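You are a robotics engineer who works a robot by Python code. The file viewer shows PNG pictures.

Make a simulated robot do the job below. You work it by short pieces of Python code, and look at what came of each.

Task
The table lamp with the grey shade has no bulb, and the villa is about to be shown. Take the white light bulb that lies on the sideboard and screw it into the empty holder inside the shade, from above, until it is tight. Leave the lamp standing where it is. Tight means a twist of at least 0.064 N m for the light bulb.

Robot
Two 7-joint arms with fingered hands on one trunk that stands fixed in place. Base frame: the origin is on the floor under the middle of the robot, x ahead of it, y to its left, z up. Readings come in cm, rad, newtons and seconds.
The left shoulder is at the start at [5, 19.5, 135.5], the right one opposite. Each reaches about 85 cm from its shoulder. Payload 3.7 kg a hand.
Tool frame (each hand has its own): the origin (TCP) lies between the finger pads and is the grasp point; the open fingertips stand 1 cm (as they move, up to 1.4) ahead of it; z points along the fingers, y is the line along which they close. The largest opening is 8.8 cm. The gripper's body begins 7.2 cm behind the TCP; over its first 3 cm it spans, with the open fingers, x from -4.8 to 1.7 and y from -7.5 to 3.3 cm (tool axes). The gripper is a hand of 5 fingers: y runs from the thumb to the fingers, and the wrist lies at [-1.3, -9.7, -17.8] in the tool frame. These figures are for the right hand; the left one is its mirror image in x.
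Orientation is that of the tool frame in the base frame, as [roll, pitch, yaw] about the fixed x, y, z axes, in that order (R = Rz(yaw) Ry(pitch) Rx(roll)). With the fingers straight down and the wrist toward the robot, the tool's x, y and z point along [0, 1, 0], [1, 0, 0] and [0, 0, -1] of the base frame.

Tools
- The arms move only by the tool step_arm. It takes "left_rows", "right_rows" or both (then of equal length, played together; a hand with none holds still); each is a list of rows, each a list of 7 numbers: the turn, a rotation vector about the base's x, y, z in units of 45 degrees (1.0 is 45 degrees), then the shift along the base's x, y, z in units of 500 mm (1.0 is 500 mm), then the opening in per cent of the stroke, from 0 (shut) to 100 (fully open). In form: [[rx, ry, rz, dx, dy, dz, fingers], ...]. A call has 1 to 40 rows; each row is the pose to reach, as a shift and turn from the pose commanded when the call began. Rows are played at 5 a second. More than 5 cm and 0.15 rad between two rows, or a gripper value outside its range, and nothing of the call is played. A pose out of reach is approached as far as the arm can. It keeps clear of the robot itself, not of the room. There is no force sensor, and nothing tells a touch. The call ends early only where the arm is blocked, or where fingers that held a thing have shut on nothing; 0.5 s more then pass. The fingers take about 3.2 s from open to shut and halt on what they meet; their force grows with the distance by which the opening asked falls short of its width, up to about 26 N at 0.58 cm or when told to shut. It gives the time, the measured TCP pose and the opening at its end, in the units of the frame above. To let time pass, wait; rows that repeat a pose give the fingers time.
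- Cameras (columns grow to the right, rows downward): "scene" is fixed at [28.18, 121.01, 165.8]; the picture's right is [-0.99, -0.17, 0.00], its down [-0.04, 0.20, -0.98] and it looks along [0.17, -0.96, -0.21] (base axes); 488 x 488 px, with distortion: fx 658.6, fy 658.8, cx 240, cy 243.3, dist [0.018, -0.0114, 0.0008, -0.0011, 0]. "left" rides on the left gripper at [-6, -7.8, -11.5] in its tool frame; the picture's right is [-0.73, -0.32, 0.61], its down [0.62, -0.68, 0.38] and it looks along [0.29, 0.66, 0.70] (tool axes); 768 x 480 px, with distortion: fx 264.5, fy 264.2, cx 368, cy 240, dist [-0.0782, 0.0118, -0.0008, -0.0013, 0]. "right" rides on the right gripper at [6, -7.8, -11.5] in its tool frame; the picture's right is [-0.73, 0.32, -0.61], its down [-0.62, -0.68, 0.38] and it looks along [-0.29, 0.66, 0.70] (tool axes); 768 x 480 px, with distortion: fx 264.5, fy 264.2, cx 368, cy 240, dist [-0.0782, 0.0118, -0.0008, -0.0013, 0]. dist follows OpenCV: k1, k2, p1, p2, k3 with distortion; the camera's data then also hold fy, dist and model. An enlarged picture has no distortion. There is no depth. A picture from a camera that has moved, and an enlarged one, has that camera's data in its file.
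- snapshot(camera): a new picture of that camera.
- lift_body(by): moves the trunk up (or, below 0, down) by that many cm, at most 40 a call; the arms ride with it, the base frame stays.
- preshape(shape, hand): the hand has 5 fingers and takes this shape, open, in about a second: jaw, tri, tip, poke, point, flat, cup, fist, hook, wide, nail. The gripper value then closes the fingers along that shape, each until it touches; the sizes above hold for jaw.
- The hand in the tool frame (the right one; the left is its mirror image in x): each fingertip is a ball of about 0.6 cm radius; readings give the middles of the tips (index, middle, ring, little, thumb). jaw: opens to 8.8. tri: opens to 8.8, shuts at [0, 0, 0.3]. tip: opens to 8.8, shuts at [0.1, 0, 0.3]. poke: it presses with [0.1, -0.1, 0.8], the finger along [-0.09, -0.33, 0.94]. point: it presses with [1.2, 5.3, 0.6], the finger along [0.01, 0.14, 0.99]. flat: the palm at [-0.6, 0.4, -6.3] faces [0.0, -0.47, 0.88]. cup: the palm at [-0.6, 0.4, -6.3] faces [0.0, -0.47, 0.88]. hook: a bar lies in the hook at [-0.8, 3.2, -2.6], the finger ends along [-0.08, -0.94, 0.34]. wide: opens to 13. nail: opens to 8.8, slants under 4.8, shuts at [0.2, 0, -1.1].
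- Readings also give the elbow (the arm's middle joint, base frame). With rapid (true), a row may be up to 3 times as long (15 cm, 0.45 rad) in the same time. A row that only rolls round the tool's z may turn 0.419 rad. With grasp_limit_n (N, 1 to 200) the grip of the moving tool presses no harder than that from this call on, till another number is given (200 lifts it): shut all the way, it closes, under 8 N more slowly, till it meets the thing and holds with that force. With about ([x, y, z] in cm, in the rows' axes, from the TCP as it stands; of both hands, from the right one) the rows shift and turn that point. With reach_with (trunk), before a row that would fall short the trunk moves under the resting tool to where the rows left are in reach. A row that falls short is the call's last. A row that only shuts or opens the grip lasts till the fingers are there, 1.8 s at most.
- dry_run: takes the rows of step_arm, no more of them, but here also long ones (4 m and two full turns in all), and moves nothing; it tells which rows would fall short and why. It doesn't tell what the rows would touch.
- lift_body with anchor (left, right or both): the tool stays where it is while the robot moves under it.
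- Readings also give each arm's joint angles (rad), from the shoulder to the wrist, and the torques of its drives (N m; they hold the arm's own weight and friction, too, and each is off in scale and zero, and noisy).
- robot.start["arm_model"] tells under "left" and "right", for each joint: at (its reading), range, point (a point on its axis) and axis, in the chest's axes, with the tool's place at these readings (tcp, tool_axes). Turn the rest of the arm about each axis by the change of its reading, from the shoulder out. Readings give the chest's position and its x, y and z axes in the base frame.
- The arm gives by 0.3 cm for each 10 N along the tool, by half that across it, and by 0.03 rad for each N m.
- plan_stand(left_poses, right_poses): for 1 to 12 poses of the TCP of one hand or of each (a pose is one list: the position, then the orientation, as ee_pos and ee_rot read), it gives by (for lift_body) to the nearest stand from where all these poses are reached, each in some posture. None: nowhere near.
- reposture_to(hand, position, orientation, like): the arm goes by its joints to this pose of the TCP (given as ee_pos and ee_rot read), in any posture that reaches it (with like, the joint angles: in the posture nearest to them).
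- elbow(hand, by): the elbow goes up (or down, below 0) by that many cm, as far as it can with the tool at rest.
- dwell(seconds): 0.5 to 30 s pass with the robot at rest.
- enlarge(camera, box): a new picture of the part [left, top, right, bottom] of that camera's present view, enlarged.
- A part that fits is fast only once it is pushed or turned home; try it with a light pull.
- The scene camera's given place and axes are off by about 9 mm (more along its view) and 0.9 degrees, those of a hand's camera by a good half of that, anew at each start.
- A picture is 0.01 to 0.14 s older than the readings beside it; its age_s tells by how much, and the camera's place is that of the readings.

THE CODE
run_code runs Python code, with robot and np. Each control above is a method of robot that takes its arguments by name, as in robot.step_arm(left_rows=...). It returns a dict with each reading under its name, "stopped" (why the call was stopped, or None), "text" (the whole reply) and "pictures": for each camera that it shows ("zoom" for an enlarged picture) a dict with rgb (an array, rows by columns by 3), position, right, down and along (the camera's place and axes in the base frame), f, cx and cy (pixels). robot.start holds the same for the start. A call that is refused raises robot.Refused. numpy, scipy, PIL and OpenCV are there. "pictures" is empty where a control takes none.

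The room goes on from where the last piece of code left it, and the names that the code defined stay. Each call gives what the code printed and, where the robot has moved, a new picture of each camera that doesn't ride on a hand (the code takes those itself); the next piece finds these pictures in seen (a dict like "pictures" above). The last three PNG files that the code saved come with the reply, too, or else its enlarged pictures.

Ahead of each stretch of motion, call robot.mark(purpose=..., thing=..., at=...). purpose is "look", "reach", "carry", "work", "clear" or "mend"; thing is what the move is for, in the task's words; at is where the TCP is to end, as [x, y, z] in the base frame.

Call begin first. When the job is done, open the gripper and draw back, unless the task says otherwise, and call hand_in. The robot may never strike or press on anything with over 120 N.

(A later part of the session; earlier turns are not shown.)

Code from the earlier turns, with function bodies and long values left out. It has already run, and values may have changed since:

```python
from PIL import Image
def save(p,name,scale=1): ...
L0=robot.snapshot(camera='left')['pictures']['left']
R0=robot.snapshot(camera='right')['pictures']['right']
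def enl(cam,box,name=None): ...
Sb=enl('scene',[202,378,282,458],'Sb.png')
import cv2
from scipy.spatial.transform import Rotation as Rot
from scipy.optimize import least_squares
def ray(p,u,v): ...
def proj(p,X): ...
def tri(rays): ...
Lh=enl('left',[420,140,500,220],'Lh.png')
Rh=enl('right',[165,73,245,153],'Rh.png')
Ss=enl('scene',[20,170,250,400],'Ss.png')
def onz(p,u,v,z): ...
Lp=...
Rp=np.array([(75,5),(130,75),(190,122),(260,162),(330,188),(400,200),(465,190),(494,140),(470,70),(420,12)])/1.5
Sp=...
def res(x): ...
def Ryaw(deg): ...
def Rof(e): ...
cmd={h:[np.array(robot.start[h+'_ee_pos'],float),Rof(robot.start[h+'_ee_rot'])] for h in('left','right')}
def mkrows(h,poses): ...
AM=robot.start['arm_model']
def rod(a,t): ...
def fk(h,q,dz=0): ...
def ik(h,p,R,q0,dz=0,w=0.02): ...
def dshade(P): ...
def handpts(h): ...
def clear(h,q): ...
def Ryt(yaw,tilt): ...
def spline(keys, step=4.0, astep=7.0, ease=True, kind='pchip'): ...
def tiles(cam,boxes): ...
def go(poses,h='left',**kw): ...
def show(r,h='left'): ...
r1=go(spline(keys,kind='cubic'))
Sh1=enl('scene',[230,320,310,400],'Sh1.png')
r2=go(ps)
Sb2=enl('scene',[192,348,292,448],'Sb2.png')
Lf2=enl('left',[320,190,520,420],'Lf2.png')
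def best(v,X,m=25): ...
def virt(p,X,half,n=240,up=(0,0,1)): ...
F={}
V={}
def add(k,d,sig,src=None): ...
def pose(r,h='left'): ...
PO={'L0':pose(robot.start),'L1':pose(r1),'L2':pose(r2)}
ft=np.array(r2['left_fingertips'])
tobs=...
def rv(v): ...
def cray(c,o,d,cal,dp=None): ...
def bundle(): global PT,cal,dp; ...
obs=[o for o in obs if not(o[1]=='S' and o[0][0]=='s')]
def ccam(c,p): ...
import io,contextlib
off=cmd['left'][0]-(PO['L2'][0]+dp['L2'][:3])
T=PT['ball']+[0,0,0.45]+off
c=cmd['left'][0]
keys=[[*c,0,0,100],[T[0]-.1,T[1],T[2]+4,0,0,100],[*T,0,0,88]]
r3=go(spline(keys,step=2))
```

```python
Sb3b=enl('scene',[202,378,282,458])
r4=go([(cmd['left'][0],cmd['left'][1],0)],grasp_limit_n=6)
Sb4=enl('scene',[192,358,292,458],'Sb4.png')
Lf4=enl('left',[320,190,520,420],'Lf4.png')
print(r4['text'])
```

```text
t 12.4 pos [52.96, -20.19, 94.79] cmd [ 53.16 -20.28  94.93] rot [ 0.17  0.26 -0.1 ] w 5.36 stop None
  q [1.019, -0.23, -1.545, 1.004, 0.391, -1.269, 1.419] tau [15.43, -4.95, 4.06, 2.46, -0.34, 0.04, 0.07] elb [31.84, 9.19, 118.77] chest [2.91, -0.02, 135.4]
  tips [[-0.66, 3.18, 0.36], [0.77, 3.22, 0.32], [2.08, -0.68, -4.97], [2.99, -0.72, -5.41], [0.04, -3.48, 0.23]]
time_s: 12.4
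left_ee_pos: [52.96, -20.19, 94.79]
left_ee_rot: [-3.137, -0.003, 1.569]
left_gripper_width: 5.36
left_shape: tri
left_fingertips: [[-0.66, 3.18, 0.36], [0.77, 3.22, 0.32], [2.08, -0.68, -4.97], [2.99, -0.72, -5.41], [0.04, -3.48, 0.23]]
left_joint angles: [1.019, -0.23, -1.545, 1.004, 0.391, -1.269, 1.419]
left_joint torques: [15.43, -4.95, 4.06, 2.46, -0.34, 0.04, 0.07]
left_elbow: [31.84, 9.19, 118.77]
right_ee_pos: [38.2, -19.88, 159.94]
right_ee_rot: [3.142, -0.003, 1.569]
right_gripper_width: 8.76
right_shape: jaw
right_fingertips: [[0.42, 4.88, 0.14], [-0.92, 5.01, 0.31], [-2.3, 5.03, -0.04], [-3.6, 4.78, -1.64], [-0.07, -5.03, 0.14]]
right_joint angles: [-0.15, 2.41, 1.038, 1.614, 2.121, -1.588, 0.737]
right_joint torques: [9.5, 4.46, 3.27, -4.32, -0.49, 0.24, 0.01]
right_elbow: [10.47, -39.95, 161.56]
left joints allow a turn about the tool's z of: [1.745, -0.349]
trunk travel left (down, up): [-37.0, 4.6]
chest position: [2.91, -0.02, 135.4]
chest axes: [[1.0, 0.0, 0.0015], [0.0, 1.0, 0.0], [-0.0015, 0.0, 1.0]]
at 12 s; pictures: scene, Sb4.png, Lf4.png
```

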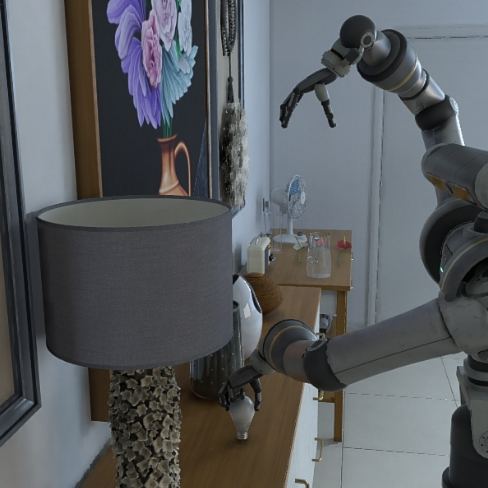

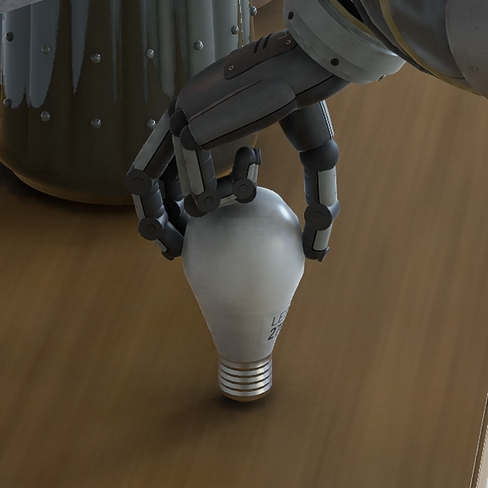

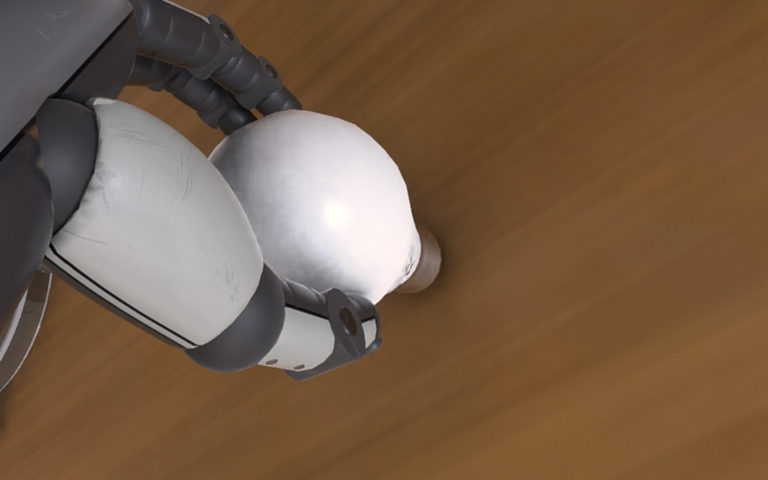

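```python
def res(x):
    r=[]
    for p,P in ((ccam('L0',L0),Lp),(ccam('R',R0),Rp),(ccam('S',Ss),Sp)):
        t=np.linspace(0,2*np.pi,3000)
        C=np.stack([x[0]+x[3]*np.cos(t),x[1]+x[3]*np.sin(t),x[2]+0*t],1)
        q=proj(p,C)
        for uv in P: r.append(np.min(np.linalg.norm(q-uv,axis=1))/p['f']*np.linalg.norm(x[:3]-p['position']))
    return np.array(r)
s=least_squares(res,[66.6,8.6,146.5,17],diff_step=1e-3);print(s.x,np.abs(s.fun).mean())
SH=s.x[:2].copy()
c=cmd['left'][0]
keys=[[*c,0,0,0],[c[0]-.4,c[1]+.1,100,-1,0,0],[43,-15,113,-10,0,0],[38,-2,137,-5,0,0],[40,7,154.5,3,0,0],[48,8.5,159,10,0,0]]
ps=spline(keys,step=3.6)
tail2=[([56,8.5,157.5],Ryaw(18),0),([63,8.5,150],Ryaw(35),0),([66.8,8.5,143],Ryaw(50),0),([66.8,8.5,141],Ryaw(55),0),([66.8,8.5,139],Ryaw(55),0),([66.8,8.5,138.5],Ryaw(0),0),([66.8,8.5,138.5],Ryaw(-72),0),([66.8,8.5,138.5],Ryaw(0),0),([66.8,8.5,138.5],Ryaw(65),0)]
print(len(ps),robot.dry_run(left_rows=mkrows('left',ps+tail2))['text'].split('\n')[0])
q=np.array(r4['left_joint angles'])
for p,R,g in ps+tail2:
    q,e=ik('left',np.array(p),R,q);print(np.array(p),q,'%.2f'%e,'clear %.1f %.1f'%clear('left',q),'bulb %.1f'%(dshade(np.array(p)-[0,0,7.5])[0]-1.5))
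```

```text
[ 67.02   8.66 146.49  17.32] 0.14215186195760446
24 every row is in reach
[ 53.13 -20.27  96.29] [ 1.04 -0.22 -1.53  1.04  0.4  -1.3   1.42] 0.00 clear 21.7 10.3 bulb 36.7
[ 52.9  -20.21  98.96] [ 1.07 -0.19 -1.51  1.13  0.43 -1.36  1.4 ] 0.00 clear 19.4 9.2 bulb 34.3
[ 51.93 -19.88 102.36] [ 1.11 -0.15 -1.48  1.26  0.46 -1.44  1.39] 0.00 clear 16.5 8.1 bulb 31.3
[ 49.81 -19.01 105.1 ] [ 1.14 -0.09 -1.47  1.43  0.49 -1.53  1.4 ] 0.00 clear 14.5 7.8 bulb 29.1
[ 47.38 -17.88 107.47] [ 1.15 -0.04 -1.45  1.59  0.51 -1.61  1.4 ] 0.00 clear 13.2 7.8 bulb 27.3
[ 45.02 -16.6  109.84] [ 1.17  0.   -1.43  1.74  0.54 -1.69  1.41] 0.00 clear 12.2 8.1 bulb 25.6
[ 43.18 -15.2  112.56] [ 1.2   0.04 -1.4   1.85  0.59 -1.77  1.42] 0.00 clear 11.3 8.3 bulb 23.6
[ 42.09 -13.75 115.65] [ 1.23  0.06 -1.34  1.94  0.64 -1.85  1.43] 0.00 clear 10.5 8.2 bulb 21.3
[ 41.12 -12.18 118.71] [ 1.26  0.08 -1.28  2.01  0.7  -1.92  1.44] 0.00 clear 9.9 8.2 bulb 19.0
[ 40.25 -10.52 121.77] [ 1.33  0.11 -1.24  2.07  0.8  -1.98  1.48] 0.00 clear 8.3 8.1 bulb 17.0
[ 39.49  -8.81 124.82] [ 1.45  0.15 -1.23  2.12  0.94 -1.98  1.55] 0.00 clear 7.6 8.2 bulb 15.3
[ 38.87  -7.06 127.89] [ 1.55  0.2  -1.21  2.15  1.07 -1.98  1.59] 0.00 clear 7.2 8.8 bulb 14.0
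[ 38.4   -5.31 130.97] [ 1.64  0.25 -1.18  2.16  1.19 -1.98  1.61] 0.00 clear 6.9 9.7 bulb 13.2
[ 38.1   -3.57 134.09] [ 1.73  0.3  -1.14  2.16  1.29 -1.98  1.61] 0.00 clear 6.5 10.7 bulb 12.7
[ 38.    -1.87 137.24] [ 1.81  0.34 -1.11  2.14  1.38 -1.98  1.59] 0.00 clear 6.1 11.9 bulb 12.2
[ 38.07  -0.18 140.39] [ 1.88  0.39 -1.09  2.1   1.46 -1.98  1.55] 0.00 clear 5.7 13.4 bulb 11.6
[ 38.25   1.53 143.54] [ 1.96  0.43 -1.09  2.04  1.53 -1.98  1.5 ] 0.00 clear 5.3 15.2 bulb 10.9
[ 38.53   3.22 146.68] [ 2.04  0.47 -1.1   1.97  1.58 -1.98  1.44] 0.00 clear 5.0 17.2 bulb 10.3
[ 38.95   4.87 149.83] [ 2.13  0.5  -1.13  1.89  1.63 -1.98  1.38] 0.00 clear 5.4 19.3 bulb 9.6
[ 39.58   6.39 153.01] [ 2.22  0.52 -1.18  1.78  1.66 -1.98  1.31] 0.00 clear 6.6 21.4 bulb 8.8
[ 41.13   7.53 155.92] [ 2.3   0.51 -1.24  1.65  1.66 -1.98  1.23] 0.00 clear 8.2 22.7 bulb 7.3
[ 44.21   8.13 157.62] [ 2.31  0.47 -1.28  1.5   1.6  -1.98  1.14] 0.00 clear 9.5 22.0 bulb 4.8
[ 46.71   8.41 158.57] [ 2.31  0.43 -1.31  1.38  1.55 -1.96  1.08] 0.00 clear 10.8 21.3 bulb 3.5
[ 48.    8.5 159. ] [ 2.31  0.4  -1.32  1.32  1.53 -1.96  1.05] 0.00 clear 11.0 20.9 bulb 3.2
[ 56.    8.5 157.5] [ 2.27  0.26 -1.43  1.01  1.41 -1.87  0.98] 0.00 clear 9.4 16.5 bulb 5.3
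[ 63.    8.5 150. ] [ 2.14  0.14 -1.55  0.83  1.29 -1.82  1.16] 0.00 clear 8.1 8.9 bulb 11.7
[ 66.8   8.5 143. ] [ 2.02  0.02 -1.63  0.63  1.22 -1.81  1.33] 0.00 clear 8.4 2.5 bulb 15.4
[ 66.8   8.5 141. ] [ 1.99  0.01 -1.64  0.64  1.21 -1.83  1.43] 0.00 clear 6.9 1.1 bulb 15.4
[ 66.8   8.5 139. ] [ 1.96  0.05 -1.65  0.73  1.21 -1.83  1.49] 0.00 clear 5.8 -0.1 bulb 15.4
[ 66.8   8.5 138.5] [ 1.9   0.38 -1.48  1.15  1.31 -1.43  0.78] 0.00 clear 5.4 0.2 bulb 15.4
[ 66.8   8.5 138.5] [ 1.8   0.19 -1.1   0.49  1.73 -1.61 -0.86] 0.00 clear 5.5 -1.9 bulb 15.4
[ 66.8   8.5 138.5] [ 1.75  0.34 -1.19  1.15  1.09 -1.57  0.72] 0.00 clear 5.4 -1.2 bulb 15.4
[ 66.8   8.5 138.5] [ 1.87 -0.06 -1.36  0.54  0.87 -1.96  1.5 ] 0.00 clear 5.6 -2.0 bulb 15.4
at 12 s; pictures: scene
```

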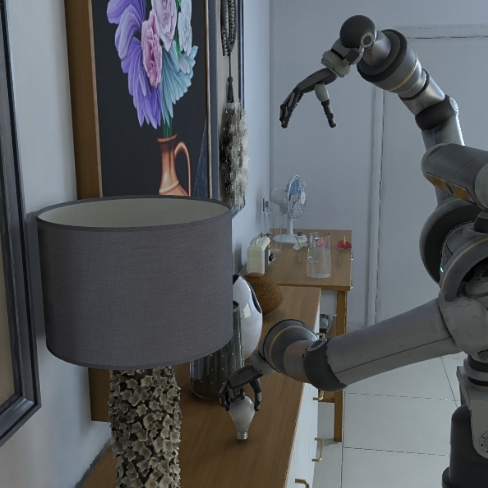

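```python
Sa=enl('scene',[320,0,488,168])
Sc=ccam('S',Sa)
P,R,pts,ax=fk('right',r4['right_joint angles'])
im=cv2.resize(Sa['rgb'].astype(np.uint8),None,fx=2,fy=2,interpolation=cv2.INTER_CUBIC)
im=(255*(im/255.)**.7).astype(np.uint8)
u=-ax[4] if (pts[3]-pts[5])@ax[4]<0 else ax[4]
n=np.cross(u,pts[5]-Sc['position']);n/=np.linalg.norm(n)
for d in range(-4,31,2):
    for rr_,col in ((0,(255,255,0)),(4,(0,255,0)),(5,(0,128,255)),(6,(255,0,0))):
        for sg in (1,-1):
            a=proj(Sc,pts[5]+u*d+sg*rr_*n)[0]*2
            cv2.circle(im,tuple(int(v) for v in a),2,col,-1)
    a=proj(Sc,pts[5]+u*d)[0]*2;cv2.putText(im,str(d),(int(a[0])+4,int(a[1])),0,.4,(255,255,0))
Image.fromarray(im).save('arm.png');print(u,pts)
```

```text
[-0.58 -0.67 -0.46] [[  4.96 -12.51 135.47]
 [  4.96 -19.51 135.47]
 [  6.06 -26.18 142.82]
 [ 10.38 -39.82 161.45]
 [ 16.51 -35.16 168.26]
 [ 28.67 -21.18 177.9 ]
 [ 31.98 -21.17 173.52]]
at 12 s; pictures: arm.png
```

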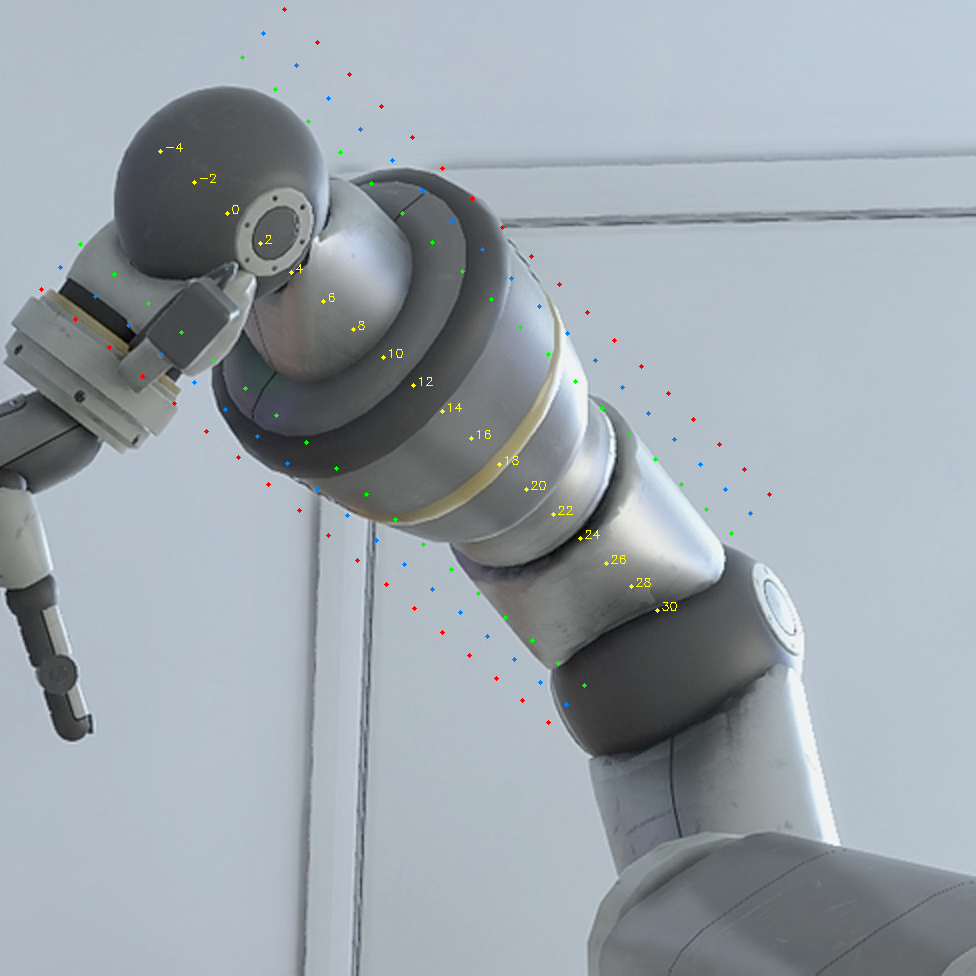

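```python
tt=np.linspace(0,2*np.pi,360);RIM=np.stack([66.8+17.3*np.cos(tt),8.6+17.3*np.sin(tt),146.6+0*tt],1)
def gap(q,dz=0,h='left'):
    P,R,pts,ax=fk(h,q,dz);u=ax[4]*np.sign((pts[3]-pts[5])@ax[4])
    v=RIM-pts[5];d=v@u;r=np.linalg.norm(v-d[:,None]*u,axis=1)
    ds=np.linspace(-4,31,71);rs=np.interp(ds,[-4,0,8.5,12.5,16,20,31],[2,3.8,6.1,6.1,5.4,4.5,4.2])
    D=np.hypot(d[:,None]-ds,r[:,None]-rs).min(1)
    ins=(d>-4)&(d<31)&(r<np.interp(d,ds,rs))
    return np.where(ins,-D,D).min()
def ik3(h,p,R,q0,q3,dz):
    rg=np.array(AM[h]['range']);lo=rg[:,0]+.02;hi=rg[:,1]-.02
    def f(q):
        P,Q,_,_=fk(h,q,dz);return np.r_[P-p,20*Rot.from_matrix(Q@R.T).as_rotvec(),.5*(q[2]-q3)]
    s=least_squares(f,np.clip(q0,lo+.01,hi-.01),bounds=(lo,hi));return s.x,np.linalg.norm(s.fun[:6])
for dz in (0,4.6):
  for q3 in (-1.2,-1.6,-2.0,-2.4):
    print('dz',dz,'q3',q3)
    o=[]
    for yaw in (-80,-70,-60,-45,-30,-10,10,30,45,60,70):
        q,e=ik3('left',np.array([66.6,8.6,137.1]),Ryaw(yaw),np.array([1.9,.3,q3,.9,-q3,-1.3,.7-yaw/-50]),q3,dz)
        o.append('%d:%.1f%s'%(yaw,gap(q,dz),'!' if e>.05 else ''))
        if yaw in(-70,-10,60): print('      ',yaw,q,fk('left',q,dz)[2][3])
    print('   ',' '.join(o))
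```

```text
dz 0 q3 -1.2
       -70 [ 1.77  0.27 -1.2   0.64  1.82 -1.53 -0.76] [ 36.88  25.59 143.21]
       -10 [ 1.73  0.39 -1.2   1.19  1.18 -1.49  0.57] [ 36.2   29.68 141.5 ]
       60 [ 1.8   0.03 -1.27  0.74  0.8  -1.99  1.5 ] [ 37.24  17.66 143.88]
    -80:-2.2 -70:-2.4 -60:-2.2 -45:-1.9 -30:-1.9 -10:-2.2 10:-2.7 30:-3.1 45:-3.3 60:-2.8 70:-2.2
dz 0 q3 -1.6
       -70 [ 1.89  0.29 -1.6   0.64  2.19 -1.41 -0.82] [ 36.04  26.05 145.83]
       -10 [ 1.94  0.43 -1.6   1.19  1.47 -1.28  0.63] [ 34.37  30.57 146.83]
       60 [ 1.92  0.05 -1.6   0.74  1.15 -1.88  1.57] [ 36.39  18.06 146.71]
    -80:-1.4 -70:-0.9 -60:-0.5 -45:-0.2 -30:0.2 -10:0.1 10:-0.3 30:-0.5 45:-0.6 60:-0.9 70:-1.2
dz 0 q3 -2.0
       -70 [ 2.01  0.26 -2.    0.64  2.57 -1.33 -0.91] [ 35.19  25.44 148.4 ]
       -10 [ 2.15  0.38 -2.    1.19  1.78 -1.06  0.61] [ 32.26  29.36 152.02]
       60 [ 2.06  0.01 -2.    0.74  1.55 -1.73  1.61] [ 34.98  17.23 149.96]
    -80:-0.8 -70:0.4 -60:1.0 -45:1.4 -30:1.8 -10:1.9 10:2.0 30:1.9 45:1.5 60:1.1 70:0.3
dz 0 q3 -2.4
       -70 [ 2.08  0.22 -2.27  0.64  2.84 -1.29 -0.99] [ 34.65  24.43 149.97]
       -10 [ 2.34  0.25 -2.4   1.19  2.18 -0.85  0.5 ] [ 30.01  25.88 156.63]
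       60 [ 2.18 -0.07 -2.4   0.74  1.94 -1.57  1.58] [ 33.37  15.05 152.48]
    -80:-0.5 -70:1.2 -60:2.0 -45:2.8 -30:3.3 -10:3.6 10:3.6 30:3.3 45:3.1 60:2.3 70:1.3
dz 4.6 q3 -1.2
       -70 [ 1.68  0.34 -1.2   0.79  1.79 -1.45 -0.73] [ 36.99  27.8  144.66]
       -10 [ 1.63  0.43 -1.2   1.28  1.12 -1.45  0.62] [ 36.24  30.83 143.17]
       60 [ 1.7   0.08 -1.27  0.87  0.78 -1.99  1.58] [ 37.95  19.44 145.36]
    -80:-1.7 -70:-1.7 -60:-1.5 -45:-1.3 -30:-1.3 -10:-1.6 10:-2.2 30:-2.5 45:-2.7 60:-2.2 70:-1.1
dz 4.6 q3 -1.6
       -70 [ 1.82  0.36 -1.6   0.79  2.15 -1.31 -0.79] [ 36.15  28.37 148.11]
       -10 [ 1.86  0.47 -1.6   1.28  1.39 -1.23  0.69] [ 34.74  31.76 148.96]
       60 [ 1.84  0.1  -1.6   0.87  1.13 -1.86  1.67] [ 37.16  19.95 148.97]
    -80:-0.4 -70:0.0 -60:0.3 -45:0.6 -30:0.7 -10:0.7 10:0.5 30:0.3 45:0.3 60:0.2 70:0.1
dz 4.6 q3 -2.0
       -70 [ 1.97  0.33 -2.    0.79  2.53 -1.21 -0.9 ] [ 35.29  27.6  151.52]
       -10 [ 2.09  0.42 -2.    1.28  1.68 -1.    0.7 ] [ 32.94  30.5  154.65]
       60 [ 2.01  0.06 -2.    0.87  1.52 -1.69  1.72] [ 35.72  18.93 153.1 ]
    -80:1.0 -70:1.5 -60:1.8 -45:2.2 -30:2.5 -10:2.7 10:2.7 30:2.8 45:2.6 60:2.4 70:2.1
dz 4.6 q3 -2.4
       -70 [ 2.06  0.27 -2.3   0.79  2.84 -1.15 -1.01] [ 34.68  26.14 153.82]
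       -10 [ 2.29  0.28 -2.4   1.28  2.06 -0.77  0.6 ] [ 30.91  26.79 159.81]
       60 [ 2.15 -0.04 -2.4   0.87  1.91 -1.5   1.69] [ 33.94  16.2  156.37]
    -80:1.6 -70:2.5 -60:3.1 -45:3.7 -30:4.1 -10:4.4 10:4.5 30:4.3 45:4.1 60:3.8 70:3.1
at 12 s; pictures: none, as the robot has not moved
```

```python
def follow(q,poses,dz=0,h='left'):
    out=[];q=np.array(q,float);rg=np.array(AM[h]['range'])
    for p,R,g in poses:
        for it in range(30):
            P,Q,pts,ax=fk(h,q,dz);e=np.r_[np.array(p)-P,30*Rot.from_matrix(R@Q.T).as_rotvec()]
            if np.linalg.norm(e)<.01:break
            J=np.vstack([np.cross(ax,P-pts).T,30*ax.T]);dq=J.T@np.linalg.solve(J@J.T+.05*np.eye(6),e)
            dq*=min(1,.05/np.abs(dq).max());q=np.clip(q+dq,rg[:,0]+.03,rg[:,1]-.03)
        out.append(q.copy())
    return out
print(follow(r1['left_joint angles'],spline([[42,-3,109,-20,6,100],[48.5,-15,107,-7,2,100],[51.8,-20.1,103.3,0,0,100]],kind='cubic'))[-1],r2['left_joint angles'])
print(follow(r2['left_joint angles'],spline([[51.8,-20.1,103.3,0,0,100],[52.9,-20.1,94.7,0,0,100]]))[-1],r3['left_joint angles'])
Pf=np.array([66.6,8.6,137.1])
for q3 in(-2.1,-2.3,-2.5):
    q,e=ik3('left',Pf,Ryaw(65),np.array([2.15,-.04,q3,.87,1.9,-1.5,1.69]),q3,4.6)
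    for k in range(3):
        ys=list(range(65,-71,-15))+list(range(-55,66,15))
        qq=follow(q,[(Pf,Ryaw(y),0) for y in ys],4.6);q=qq[-1]
        print(q3,np.array([gap(x,4.6) for x in qq]).round(1),qq[9],q)
```

```text
[ 0.86 -0.24 -1.14  1.26  0.1  -1.57  1.15] [1.091, -0.175, -1.429, 1.253, 0.422, -1.501, 1.384]
[ 0.99 -0.22 -1.51  1.02  0.34 -1.28  1.4 ] [1.019, -0.232, -1.546, 1.002, 0.391, -1.267, 1.419]
-2.1 [ 2.6  2.9  3.   2.8  2.5  2.1  1.7  1.1  0.4 -0.4  0.5  1.1  1.7  2.2  2.5  2.8  3.   3.   2.7] [ 1.8   0.36 -1.53  0.79  2.09 -1.34 -0.77] [ 2.03  0.01 -2.11  0.79  1.63 -1.69  1.75]
-2.1 [ 2.7  3.   3.   2.8  2.5  2.2  1.7  1.1  0.5 -0.3  0.5  1.1  1.8  2.2  2.6  2.9  3.1  3.   2.7] [ 1.8   0.36 -1.54  0.79  2.1  -1.33 -0.77] [ 2.03  0.   -2.13  0.79  1.64 -1.68  1.75]
-2.1 [ 2.7  3.   3.1  2.9  2.6  2.2  1.8  1.1  0.5 -0.3  0.5  1.2  1.8  2.3  2.6  2.9  3.1  3.1  2.8] [ 1.8   0.36 -1.55  0.79  2.1  -1.33 -0.78] [ 2.04 -0.   -2.14  0.79  1.66 -1.67  1.75]
-2.3 [3.2 3.7 3.7 3.6 3.4 3.  2.4 1.7 0.9 0.2 1.  1.7 2.4 3.  3.4 3.6 3.8 3.8 3.3] [ 1.84  0.36 -1.64  0.79  2.19 -1.3  -0.8 ] [ 2.09 -0.04 -2.31  0.79  1.83 -1.6   1.74]
-2.3 [3.3 3.8 3.8 3.6 3.4 3.  2.5 1.7 1.  0.2 1.  1.7 2.5 3.1 3.5 3.7 3.8 3.8 3.3] [ 1.84  0.36 -1.65  0.79  2.19 -1.3  -0.8 ] [ 2.1  -0.05 -2.32  0.79  1.84 -1.6   1.74]
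-2.3 [3.3 3.8 3.8 3.7 3.5 3.1 2.5 1.7 1.  0.2 1.  1.7 2.5 3.1 3.5 3.7 3.8 3.8 3.3] [ 1.84  0.36 -1.65  0.79  2.2  -1.3  -0.8 ] [ 2.1  -0.05 -2.34  0.79  1.85 -1.59  1.74]
-2.5 [3.7 4.2 4.4 4.4 4.2 3.7 3.  2.2 1.4 0.6 1.4 2.2 3.1 3.7 4.2 4.4 4.4 4.2 3.7] [ 1.88  0.35 -1.74  0.79  2.28 -1.27 -0.82] [ 2.15 -0.1  -2.51  0.79  2.03 -1.52  1.71]
-2.5 [3.7 4.2 4.4 4.4 4.2 3.8 3.1 2.2 1.4 0.6 1.4 2.2 3.1 3.8 4.2 4.4 4.4 4.2 3.8] [ 1.88  0.35 -1.75  0.79  2.29 -1.27 -0.82] [ 2.15 -0.1  -2.52  0.79  2.03 -1.52  1.71]
-2.5 [3.8 4.2 4.4 4.5 4.2 3.8 3.1 2.3 1.4 0.6 1.4 2.3 3.1 3.8 4.3 4.5 4.4 4.3 3.8] [ 1.88  0.35 -1.75  0.79  2.29 -1.27 -0.82] [ 2.15 -0.11 -2.53  0.79  2.04 -1.51  1.7 ]
at 12 s; pictures: none, as the robot has not moved
```

```python
robot.mark(purpose='carry',thing='white light bulb',at=[66.6,8.6,141])
r5=robot.lift_body(by=4.5)
cmd['left'][0]=cmd['left'][0]+[0,0,4.5]
show(r5);print(r5['text'])
Sb5=enl('scene',[192,348,292,448],'Sb5.png')
Lf5=enl('left',[320,190,520,420],'Lf5.png')
```

```text
t 13.5 pos [52.98, -20.22, 98.12] cmd [ 53.16 -20.28  99.43] rot [ 0.17  0.49 -0.04] w 2.96 stop the held thing left the tool; the commanded pose is now the measured one
  q [0.813, -0.274, -1.187, 1.012, 0.065, -1.332, 1.183] tau [15.35, -6.76, 3.23, 4.6, -0.31, 0.16, 0.0] elb [28.56, 7.61, 117.53] chest [3.07, -0.02, 138.07]
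  tips [[-0.78, 1.91, 0.3], [0.75, 2.03, 0.17], [2.14, -0.4, -5.5], [3.19, -0.54, -5.92], [-0.06, -1.63, 0.08]]
time_s: 13.5
left_ee_pos: [52.98, -20.22, 98.12]
left_ee_rot: [-3.133, -0.003, 1.57]
left_gripper_width: 2.96
left_shape: tri
left_fingertips: [[-0.78, 1.91, 0.3], [0.75, 2.03, 0.17], [2.14, -0.4, -5.5], [3.19, -0.54, -5.92], [-0.06, -1.63, 0.08]]
left_joint angles: [0.813, -0.274, -1.187, 1.012, 0.065, -1.332, 1.183]
left_joint torques: [15.35, -6.76, 3.23, 4.6, -0.31, 0.16, 0.0]
left_elbow: [28.56, 7.61, 117.53]
right_ee_pos: [38.53, -19.78, 163.15]
right_ee_rot: [-3.14, -0.003, 1.569]
right_gripper_width: 8.76
right_shape: jaw
right_fingertips: [[0.42, 4.88, 0.14], [-0.92, 5.01, 0.31], [-2.3, 5.03, -0.04], [-3.6, 4.78, -1.64], [-0.07, -5.03, 0.14]]
right_joint angles: [-0.047, 2.475, 0.869, 1.597, 2.22, -1.508, 0.668]
right_joint torques: [9.13, 4.43, 3.66, -4.36, -0.31, 0.24, 0.0]
right_elbow: [7.97, -38.42, 165.75]
trunk travel left (down, up): [-39.9, 1.7]
chest position: [3.07, -0.02, 138.07]
chest axes: [[1.0, -0.0001, 0.0006], [0.0001, 1.0, 0.0003], [-0.0006, -0.0003, 1.0]]
stopped: the held thing left the tool; the commanded pose is now the measured one
at 14 s; pictures: scene, Sb5.png, Lf5.png
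```

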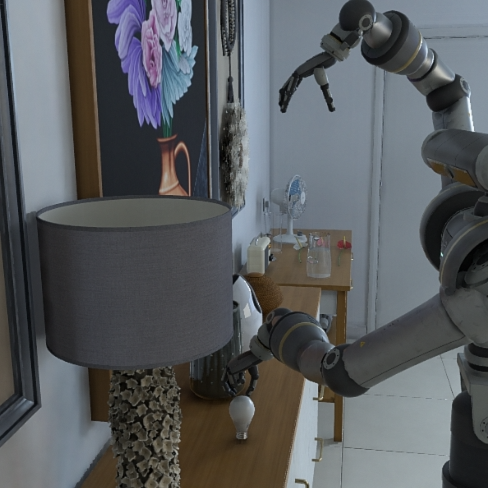

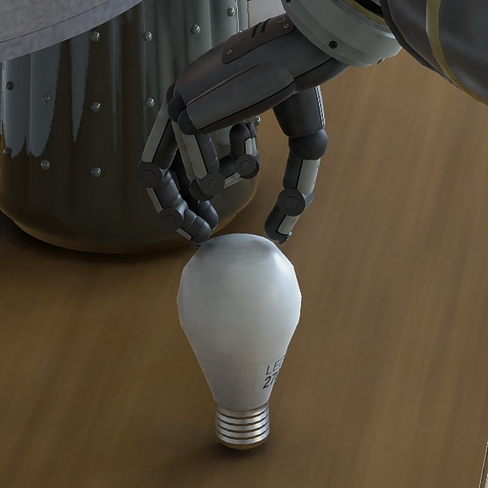

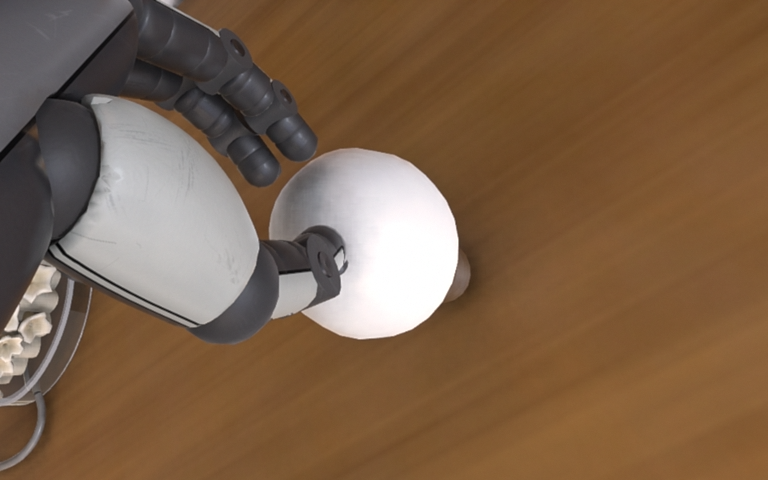

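```python
cmd['left']=list(pose(r5))
Sb5z=enl('scene',[202,364,282,444])
va=virt(ccam('S',Sb),PT['ball']+[0,0,-2],7,980)
vb=virt(ccam('S',Sb5z),PT['ball']+[0,0,3],7,980)
def draw(v,pts,col,lab=None):
    for i,a in enumerate(proj(v,pts)):
        cv2.circle(v['rgb'],(int(round(a[0])),int(round(a[1]))),2,col,-1)
        if lab is not None: cv2.putText(v['rgb'],str(lab[i]),(int(a[0])+4,int(a[1])+4),0,.45,col)
for v in(va,vb): v['rgb']=(255*(v['rgb']/255.)**.7).astype(np.uint8)
zs=np.arange(86,98,.5)
for rr_ in(-3,0,3,-1.3,1.3):
    draw(va,[np.array([*PT['ball'][:2],z])+rr_*va['right'] for z in zs],(255,0,0),zs if rr_==0 else None)
P,R=pose(r5)
draw(vb,P+np.array(r5['left_fingertips'])@R.T,(0,255,0))
for y in(-1,0,1,2,3): draw(vb,P+np.array([[2.2,y,z] for z in(-2,-3,-4,-5)])@R.T,(255,255,0),[(y,z) for z in(-2,-3,-4,-5)] if y==0 else None)
save(va,'va.png');save(vb,'vb.png')
vc=virt(ccam('S',Sb3b),PT['ball']+[0,0,0],7,980);vd=virt(ccam('S',Sb4),PT['ball']+[0,0,1],7,980);vd['rgb']=(255*(vd['rgb']/255.)**.7).astype(np.uint8)
P,R=pose(r4);draw(vd,P+np.array(r4['left_fingertips'])@R.T,(0,255,0))
for y in(-1,0,1,2,3): draw(vd,P+np.array([[2.2,y,z] for z in(-2,-3,-4,-5)])@R.T,(255,255,0),[(y,z) for z in(-2,-3,-4,-5)] if y==0 else None)
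save(vd,'vd.png')
```

```text
at 15 s; pictures: va.png, vb.png, vd.png
```

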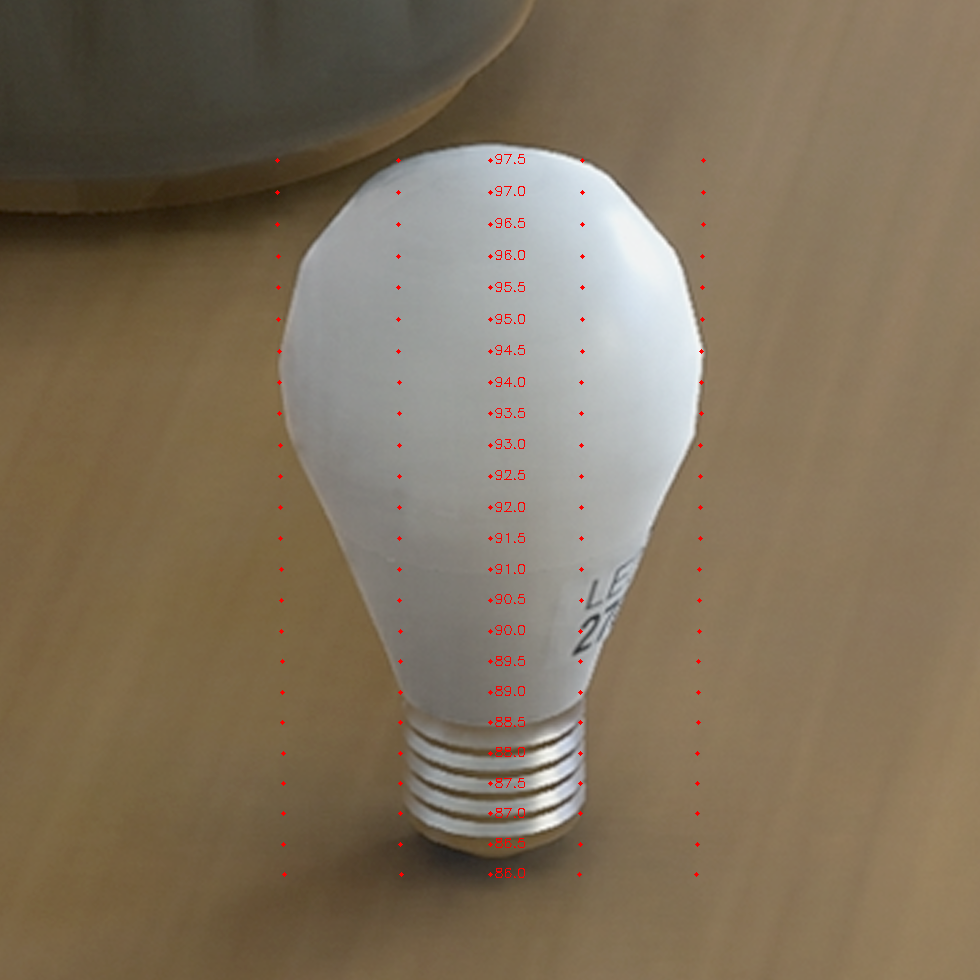

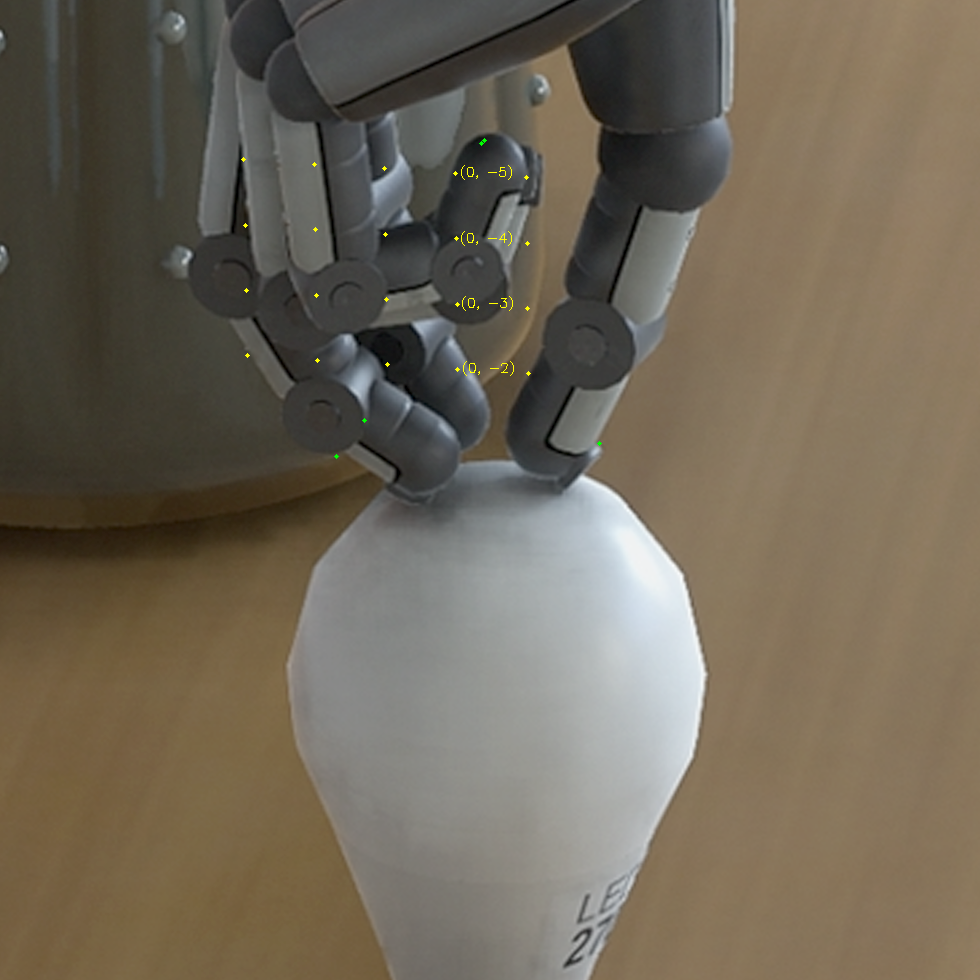

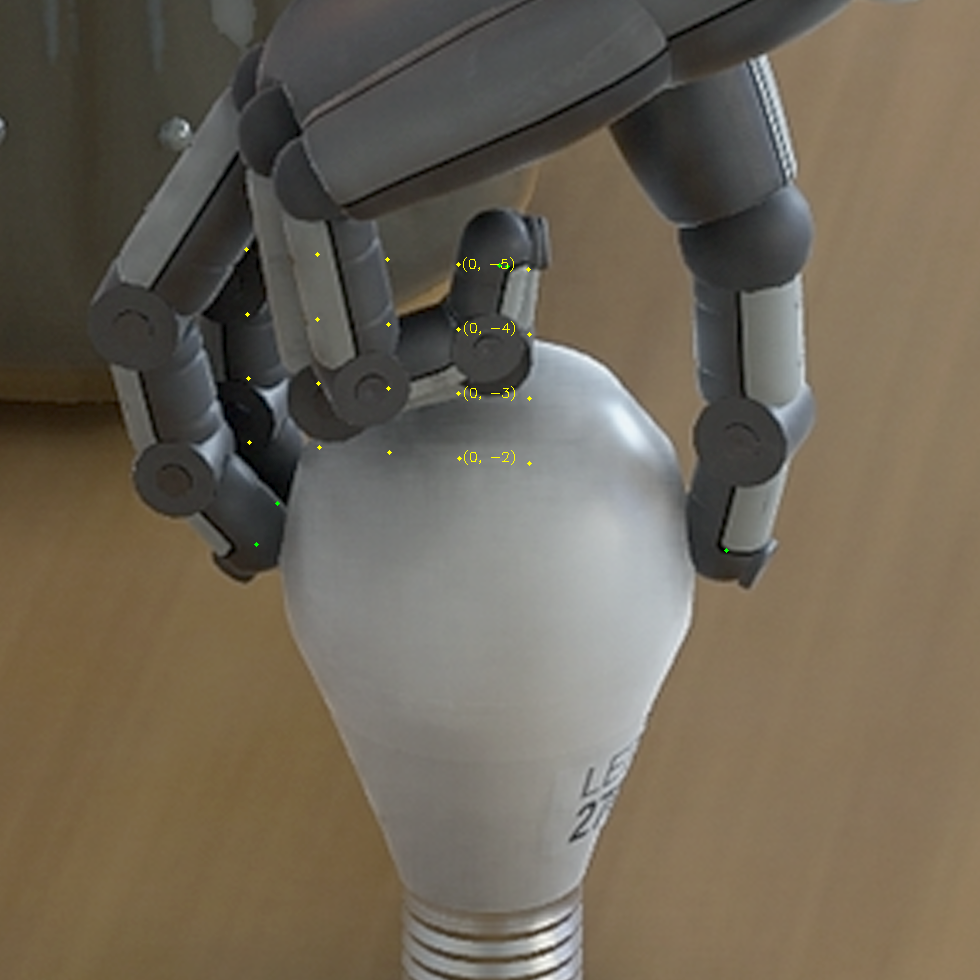

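```python
robot.mark(purpose='mend',thing='white light bulb',at=[52.9,-20.1,94.05])
r6=robot.lift_body(by=1.7)
cmd['left'][0]=cmd['left'][0]+[0,0,1.7]
show(r6);print(r6['trunk travel left (down, up)'],r6['right_ee_pos'],r6['right_joint angles'])
PO['L6']=pose(r6);PO['L3']=pose(r3)
Sb6=enl('scene',[202,364,282,444]);Lf6=enl('left',[350,240,510,380])
V['b2','S']=virt(Sb6,F['ball']+[0,0,1.2],4,480);V['b2','L6']=virt(Lf6,PT['ball']-[0,.6,0],4,480)
V['b1','S']=virt(Sb,F['ball']+[0,0,1.2],4,480);V['b1','L2']=virt(Lf2,PT['ball']-[0,.6,0],4,480)
Image.fromarray(np.vstack([np.hstack([V['b2','S']['rgb'],V['b2','L6']['rgb']]),np.hstack([V['b1','S']['rgb'],V['b1','L2']['rgb']])])).save('M.png')
def extent(v):
    im=v['rgb'].astype(float);m=((im[...,2]>0.8*im[...,0])&(im.sum(2)>230)).astype(np.uint8)
    n,lab,st,ce=cv2.connectedComponentsWithStats(cv2.morphologyEx(m,cv2.MORPH_OPEN,np.ones((5,5))));i=lab[240,240]
    x,y,w,h_,a=st[i];return x+w/2-.5,y+w/2-.5,w,h_
for k in [('b2','S'),('b1','S'),('b2','L6'),('b1','L2')]:
    e=extent(V[k]);print(k,e,onz(ccam(k[1],V[k]),e[0],e[1],94.27))
```

```text
t 15.5 pos [53.17, -20.29, 99.87] cmd [ 52.98 -20.22  99.82] rot [ 0.17  0.49 -0.04] w 0.01 stop None
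  q [0.593, -0.412, -0.78, 1.028, -0.337, -1.304, 0.902] tau [13.56, -9.09, 0.55, 5.8, -0.36, 0.2, 0.11] elb [23.46, 3.9, 116.26] chest [3.2, -0.06, 139.86]
  tips [[-0.83, 0.23, 0.39], [0.69, 0.3, 0.33], [2.1, -0.61, -4.96], [2.97, -0.72, -5.49], [0.01, -0.24, 0.17]]
[-41.6, 0.0] [38.42, -19.85, 165.05] [0.009, 2.506, 0.796, 1.6, 2.271, -1.471, 0.639]
('b2', 'S') (np.float64(244.0), np.float64(231.0), np.int32(361), np.int32(429)) [ 52.97 -20.34  94.27]
('b1', 'S') (np.float64(248.0), np.float64(230.0), np.int32(361), np.int32(430)) [ 52.91 -20.39  94.27]
('b2', 'L6') (np.float64(232.0), np.float64(254.0), np.int32(361), np.int32(354)) [ 52.83 -20.09  94.27]
('b1', 'L2') (np.float64(234.5), np.float64(250.5), np.int32(362), np.int32(369)) [ 52.94 -20.05  94.27]
at 16 s; pictures: scene, M.png
```

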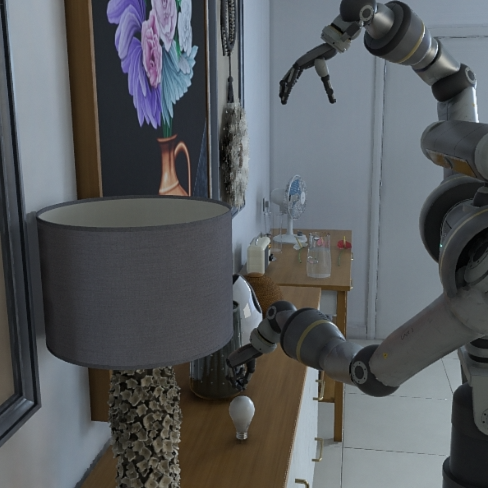

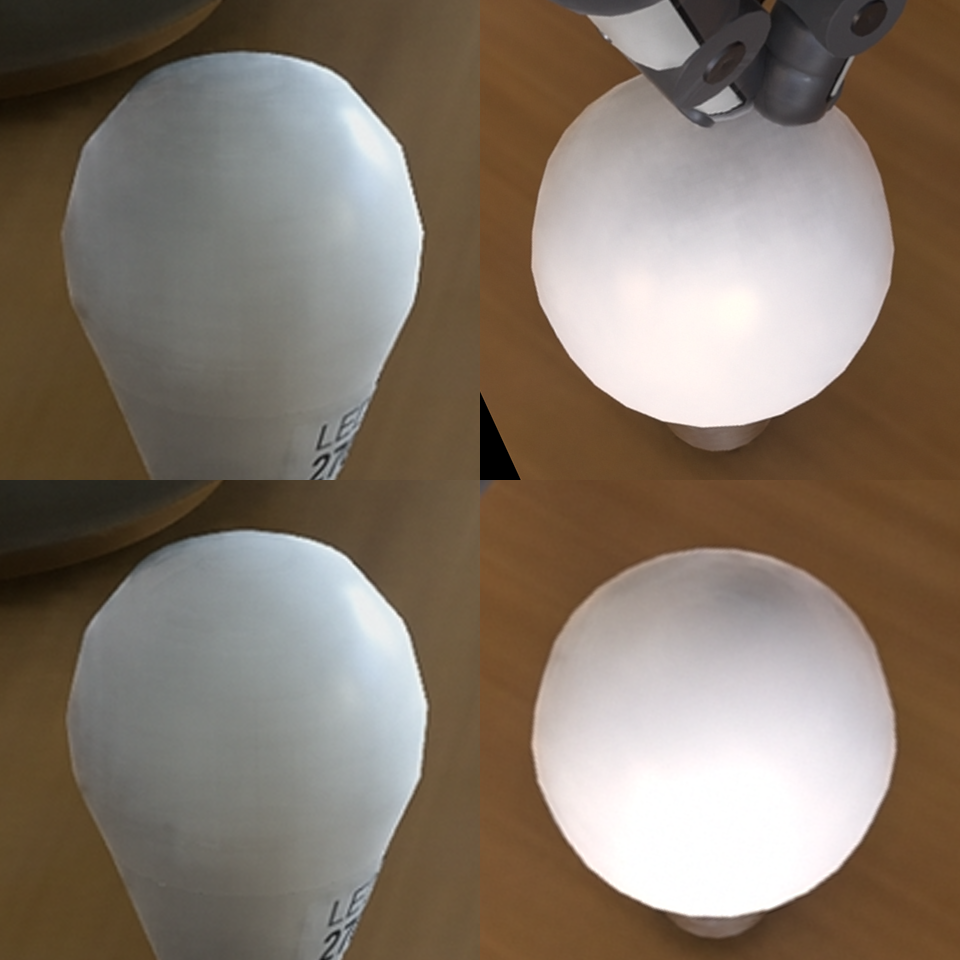

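```python
c=cmd['left'][0].copy();off=c-PO['L6'][0];print(off)
T=np.array([52.8,-20.0,94.1])+off
Rc=cmd['left'][1];Rt=Ryaw(-4)
from scipy.spatial.transform import Slerp
def sl(Ra,Rb,t): return Slerp([0,1],Rot.from_matrix([Ra,Rb]))(t).as_matrix()
top=np.array([T[0],T[1],c[2]])
ps=[(c+(top-c)*t,sl(Rc,Rt,t),100) for t in np.linspace(0,1,15)[1:]]+[(top+(T-top)*t,Rt,g) for t,g in ((.08,100),(.2,100),(.4,100),(.65,100),(.88,100),(1,100))]
print(robot.dry_run(left_rows=mkrows('left',ps))['text'].split('\n')[0])
if 'every row' in robot.dry_run(left_rows=mkrows('left',ps))['text']:
    r7a=go(ps[:15],grasp_limit_n=12)
    if r7a['left_gripper_width']>7.3:
        r7=go(ps[15:])
    Sb7=enl('scene',[202,368,282,448],'Sb7.png')
    Lf7=enl('left',[320,190,520,420],'Lf7.png')
```

```text
[-0.19  0.07 -0.05]
every row is in reach
t 19.5 pos [52.74, -20.13, 99.42] cmd [ 52.61 -19.93  99.36] rot [-0.34  0.05 -4.  ] w 8.23 stop None
  q [0.824, -0.22, -1.237, 1.08, 0.11, -1.3, 1.166] tau [14.67, -6.15, 3.4, 4.52, -0.26, 0.12, 0.02] elb [29.18, 9.17, 119.01] chest [3.28, 0.03, 139.95]
  tips [[-0.69, 4.63, 0.44], [0.69, 5.0, 0.26], [2.08, -0.57, -4.66], [3.1, -0.69, -5.22], [-0.04, -4.97, 0.09]]
t 20.9 pos [52.83, -20.04, 93.97] cmd [ 52.61 -19.93  94.05] rot [-0.34  0.05 -4.  ] w 8.23 stop None
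  q [0.878, -0.244, -1.454, 0.897, 0.223, -1.127, 1.314] tau [14.47, -6.74, 3.7, 3.13, -0.37, 0.23, -0.02] elb [29.73, 8.45, 119.88] chest [3.24, 0.03, 139.96]
  tips [[-0.69, 4.63, 0.44], [0.69, 5.0, 0.26], [2.08, -0.57, -4.66], [3.1, -0.69, -5.22], [-0.04, -4.97, 0.09]]
at 21 s; pictures: scene, Sb7.png, Lf7.png
```

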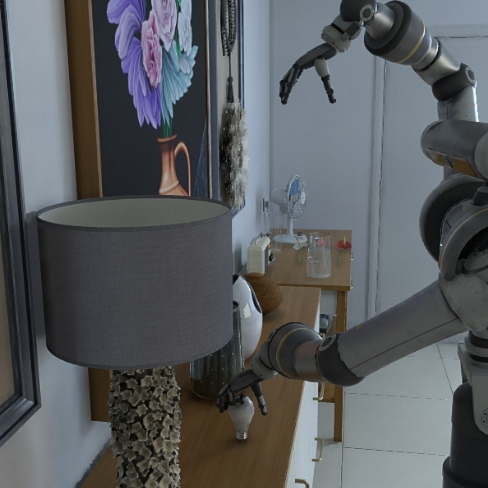

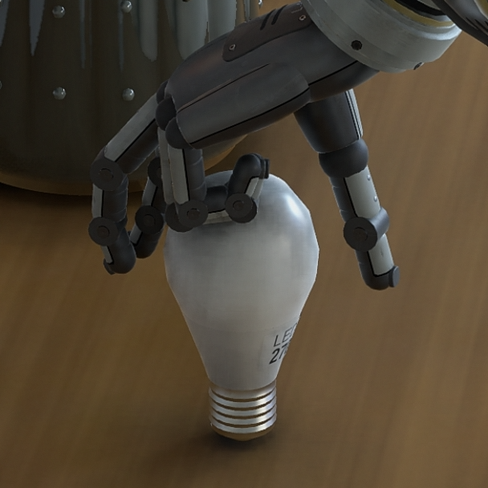

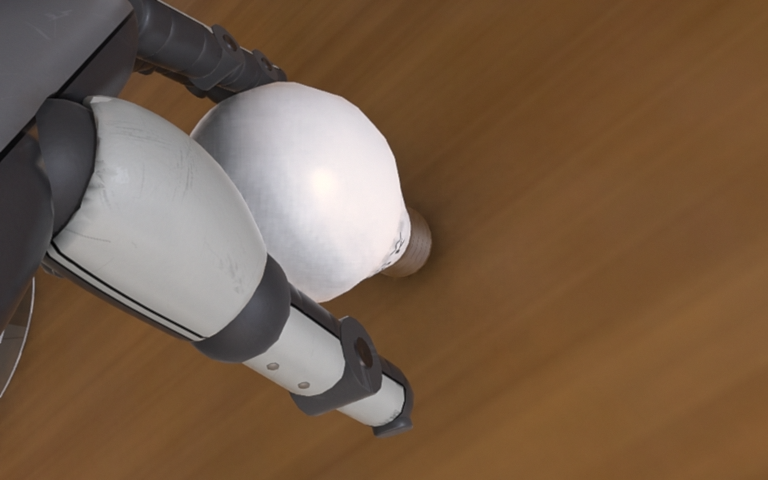

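```python
r8=go([(cmd['left'][0],cmd['left'][1],0)]*3,grasp_limit_n=12)
Sb8=enl('scene',[202,368,282,448],'Sb8.png')
Lf8=enl('left',[320,190,520,420],'Lf8.png')
```

```text
t 23.2 pos [52.84, -20.07, 93.99] cmd [ 52.61 -19.93  94.05] rot [-0.34  0.05 -4.11] w 5.08 stop None
  q [0.878, -0.244, -1.452, 0.897, 0.223, -1.127, 1.314] tau [14.96, -6.45, 3.38, 3.28, -0.36, 0.16, 0.06] elb [29.73, 8.45, 119.88] chest [3.25, 0.03, 139.96]
  tips [[-0.71, 3.32, 0.36], [0.67, 3.25, 0.33], [2.09, -0.57, -5.22], [2.99, -0.69, -5.67], [0.02, -3.01, 0.33]]
at 23 s; pictures: scene, Sb8.png, Lf8.png
```

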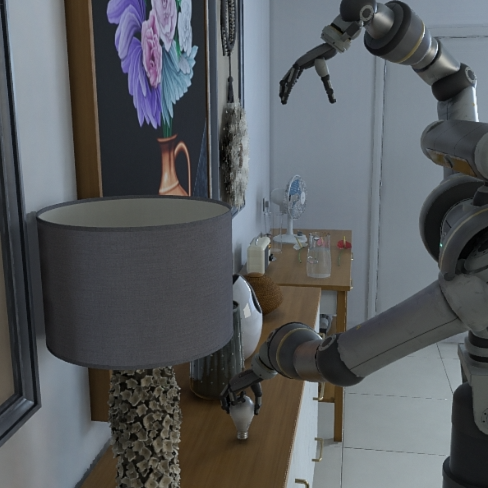

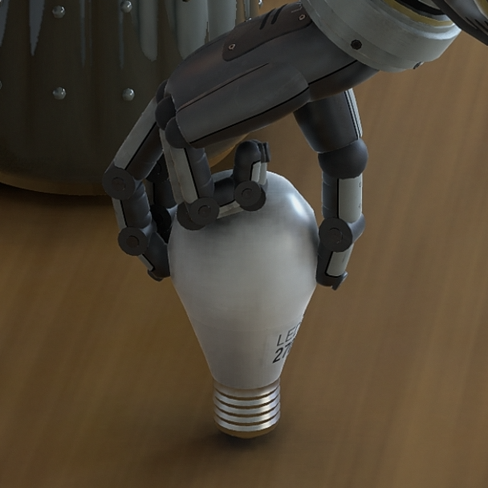

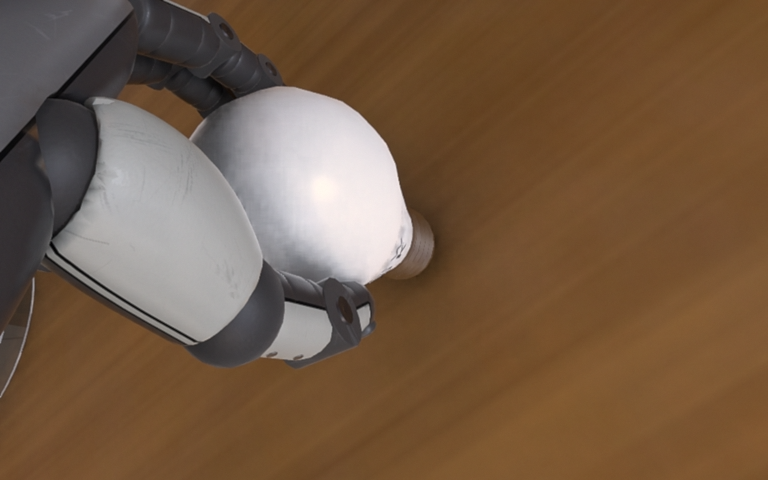

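```python
robot.mark(purpose='carry',thing='white light bulb',at=[66.6,8.6,141])
c=cmd['left'][0].copy();Rc=cmd['left'][1]
r9=go([(c+[0,0,z],Rc,0) for z in(.15,.45,.85,1.3)])
Sb9=enl('scene',[202,368,282,448],'Sb9.png')
Lf9=enl('left',[320,190,520,420],'Lf9.png')
```

```text
t 24.4 pos [52.81, -20.1, 95.34] cmd [ 52.61 -19.93  95.35] rot [-0.34  0.05 -4.11] w 5.08 stop None
  q [0.929, -0.229, -1.51, 0.941, 0.291, -1.152, 1.349] tau [15.82, -6.22, 4.07, 2.85, -0.31, 0.05, -0.03] elb [30.73, 8.9, 120.78] chest [3.25, 0.03, 139.97]
  tips [[-0.71, 3.32, 0.36], [0.67, 3.25, 0.33], [2.14, -0.5, -5.54], [3.08, -0.46, -5.9], [0.02, -3.01, 0.33]]
at 24 s; pictures: scene, Sb9.png, Lf9.png
```

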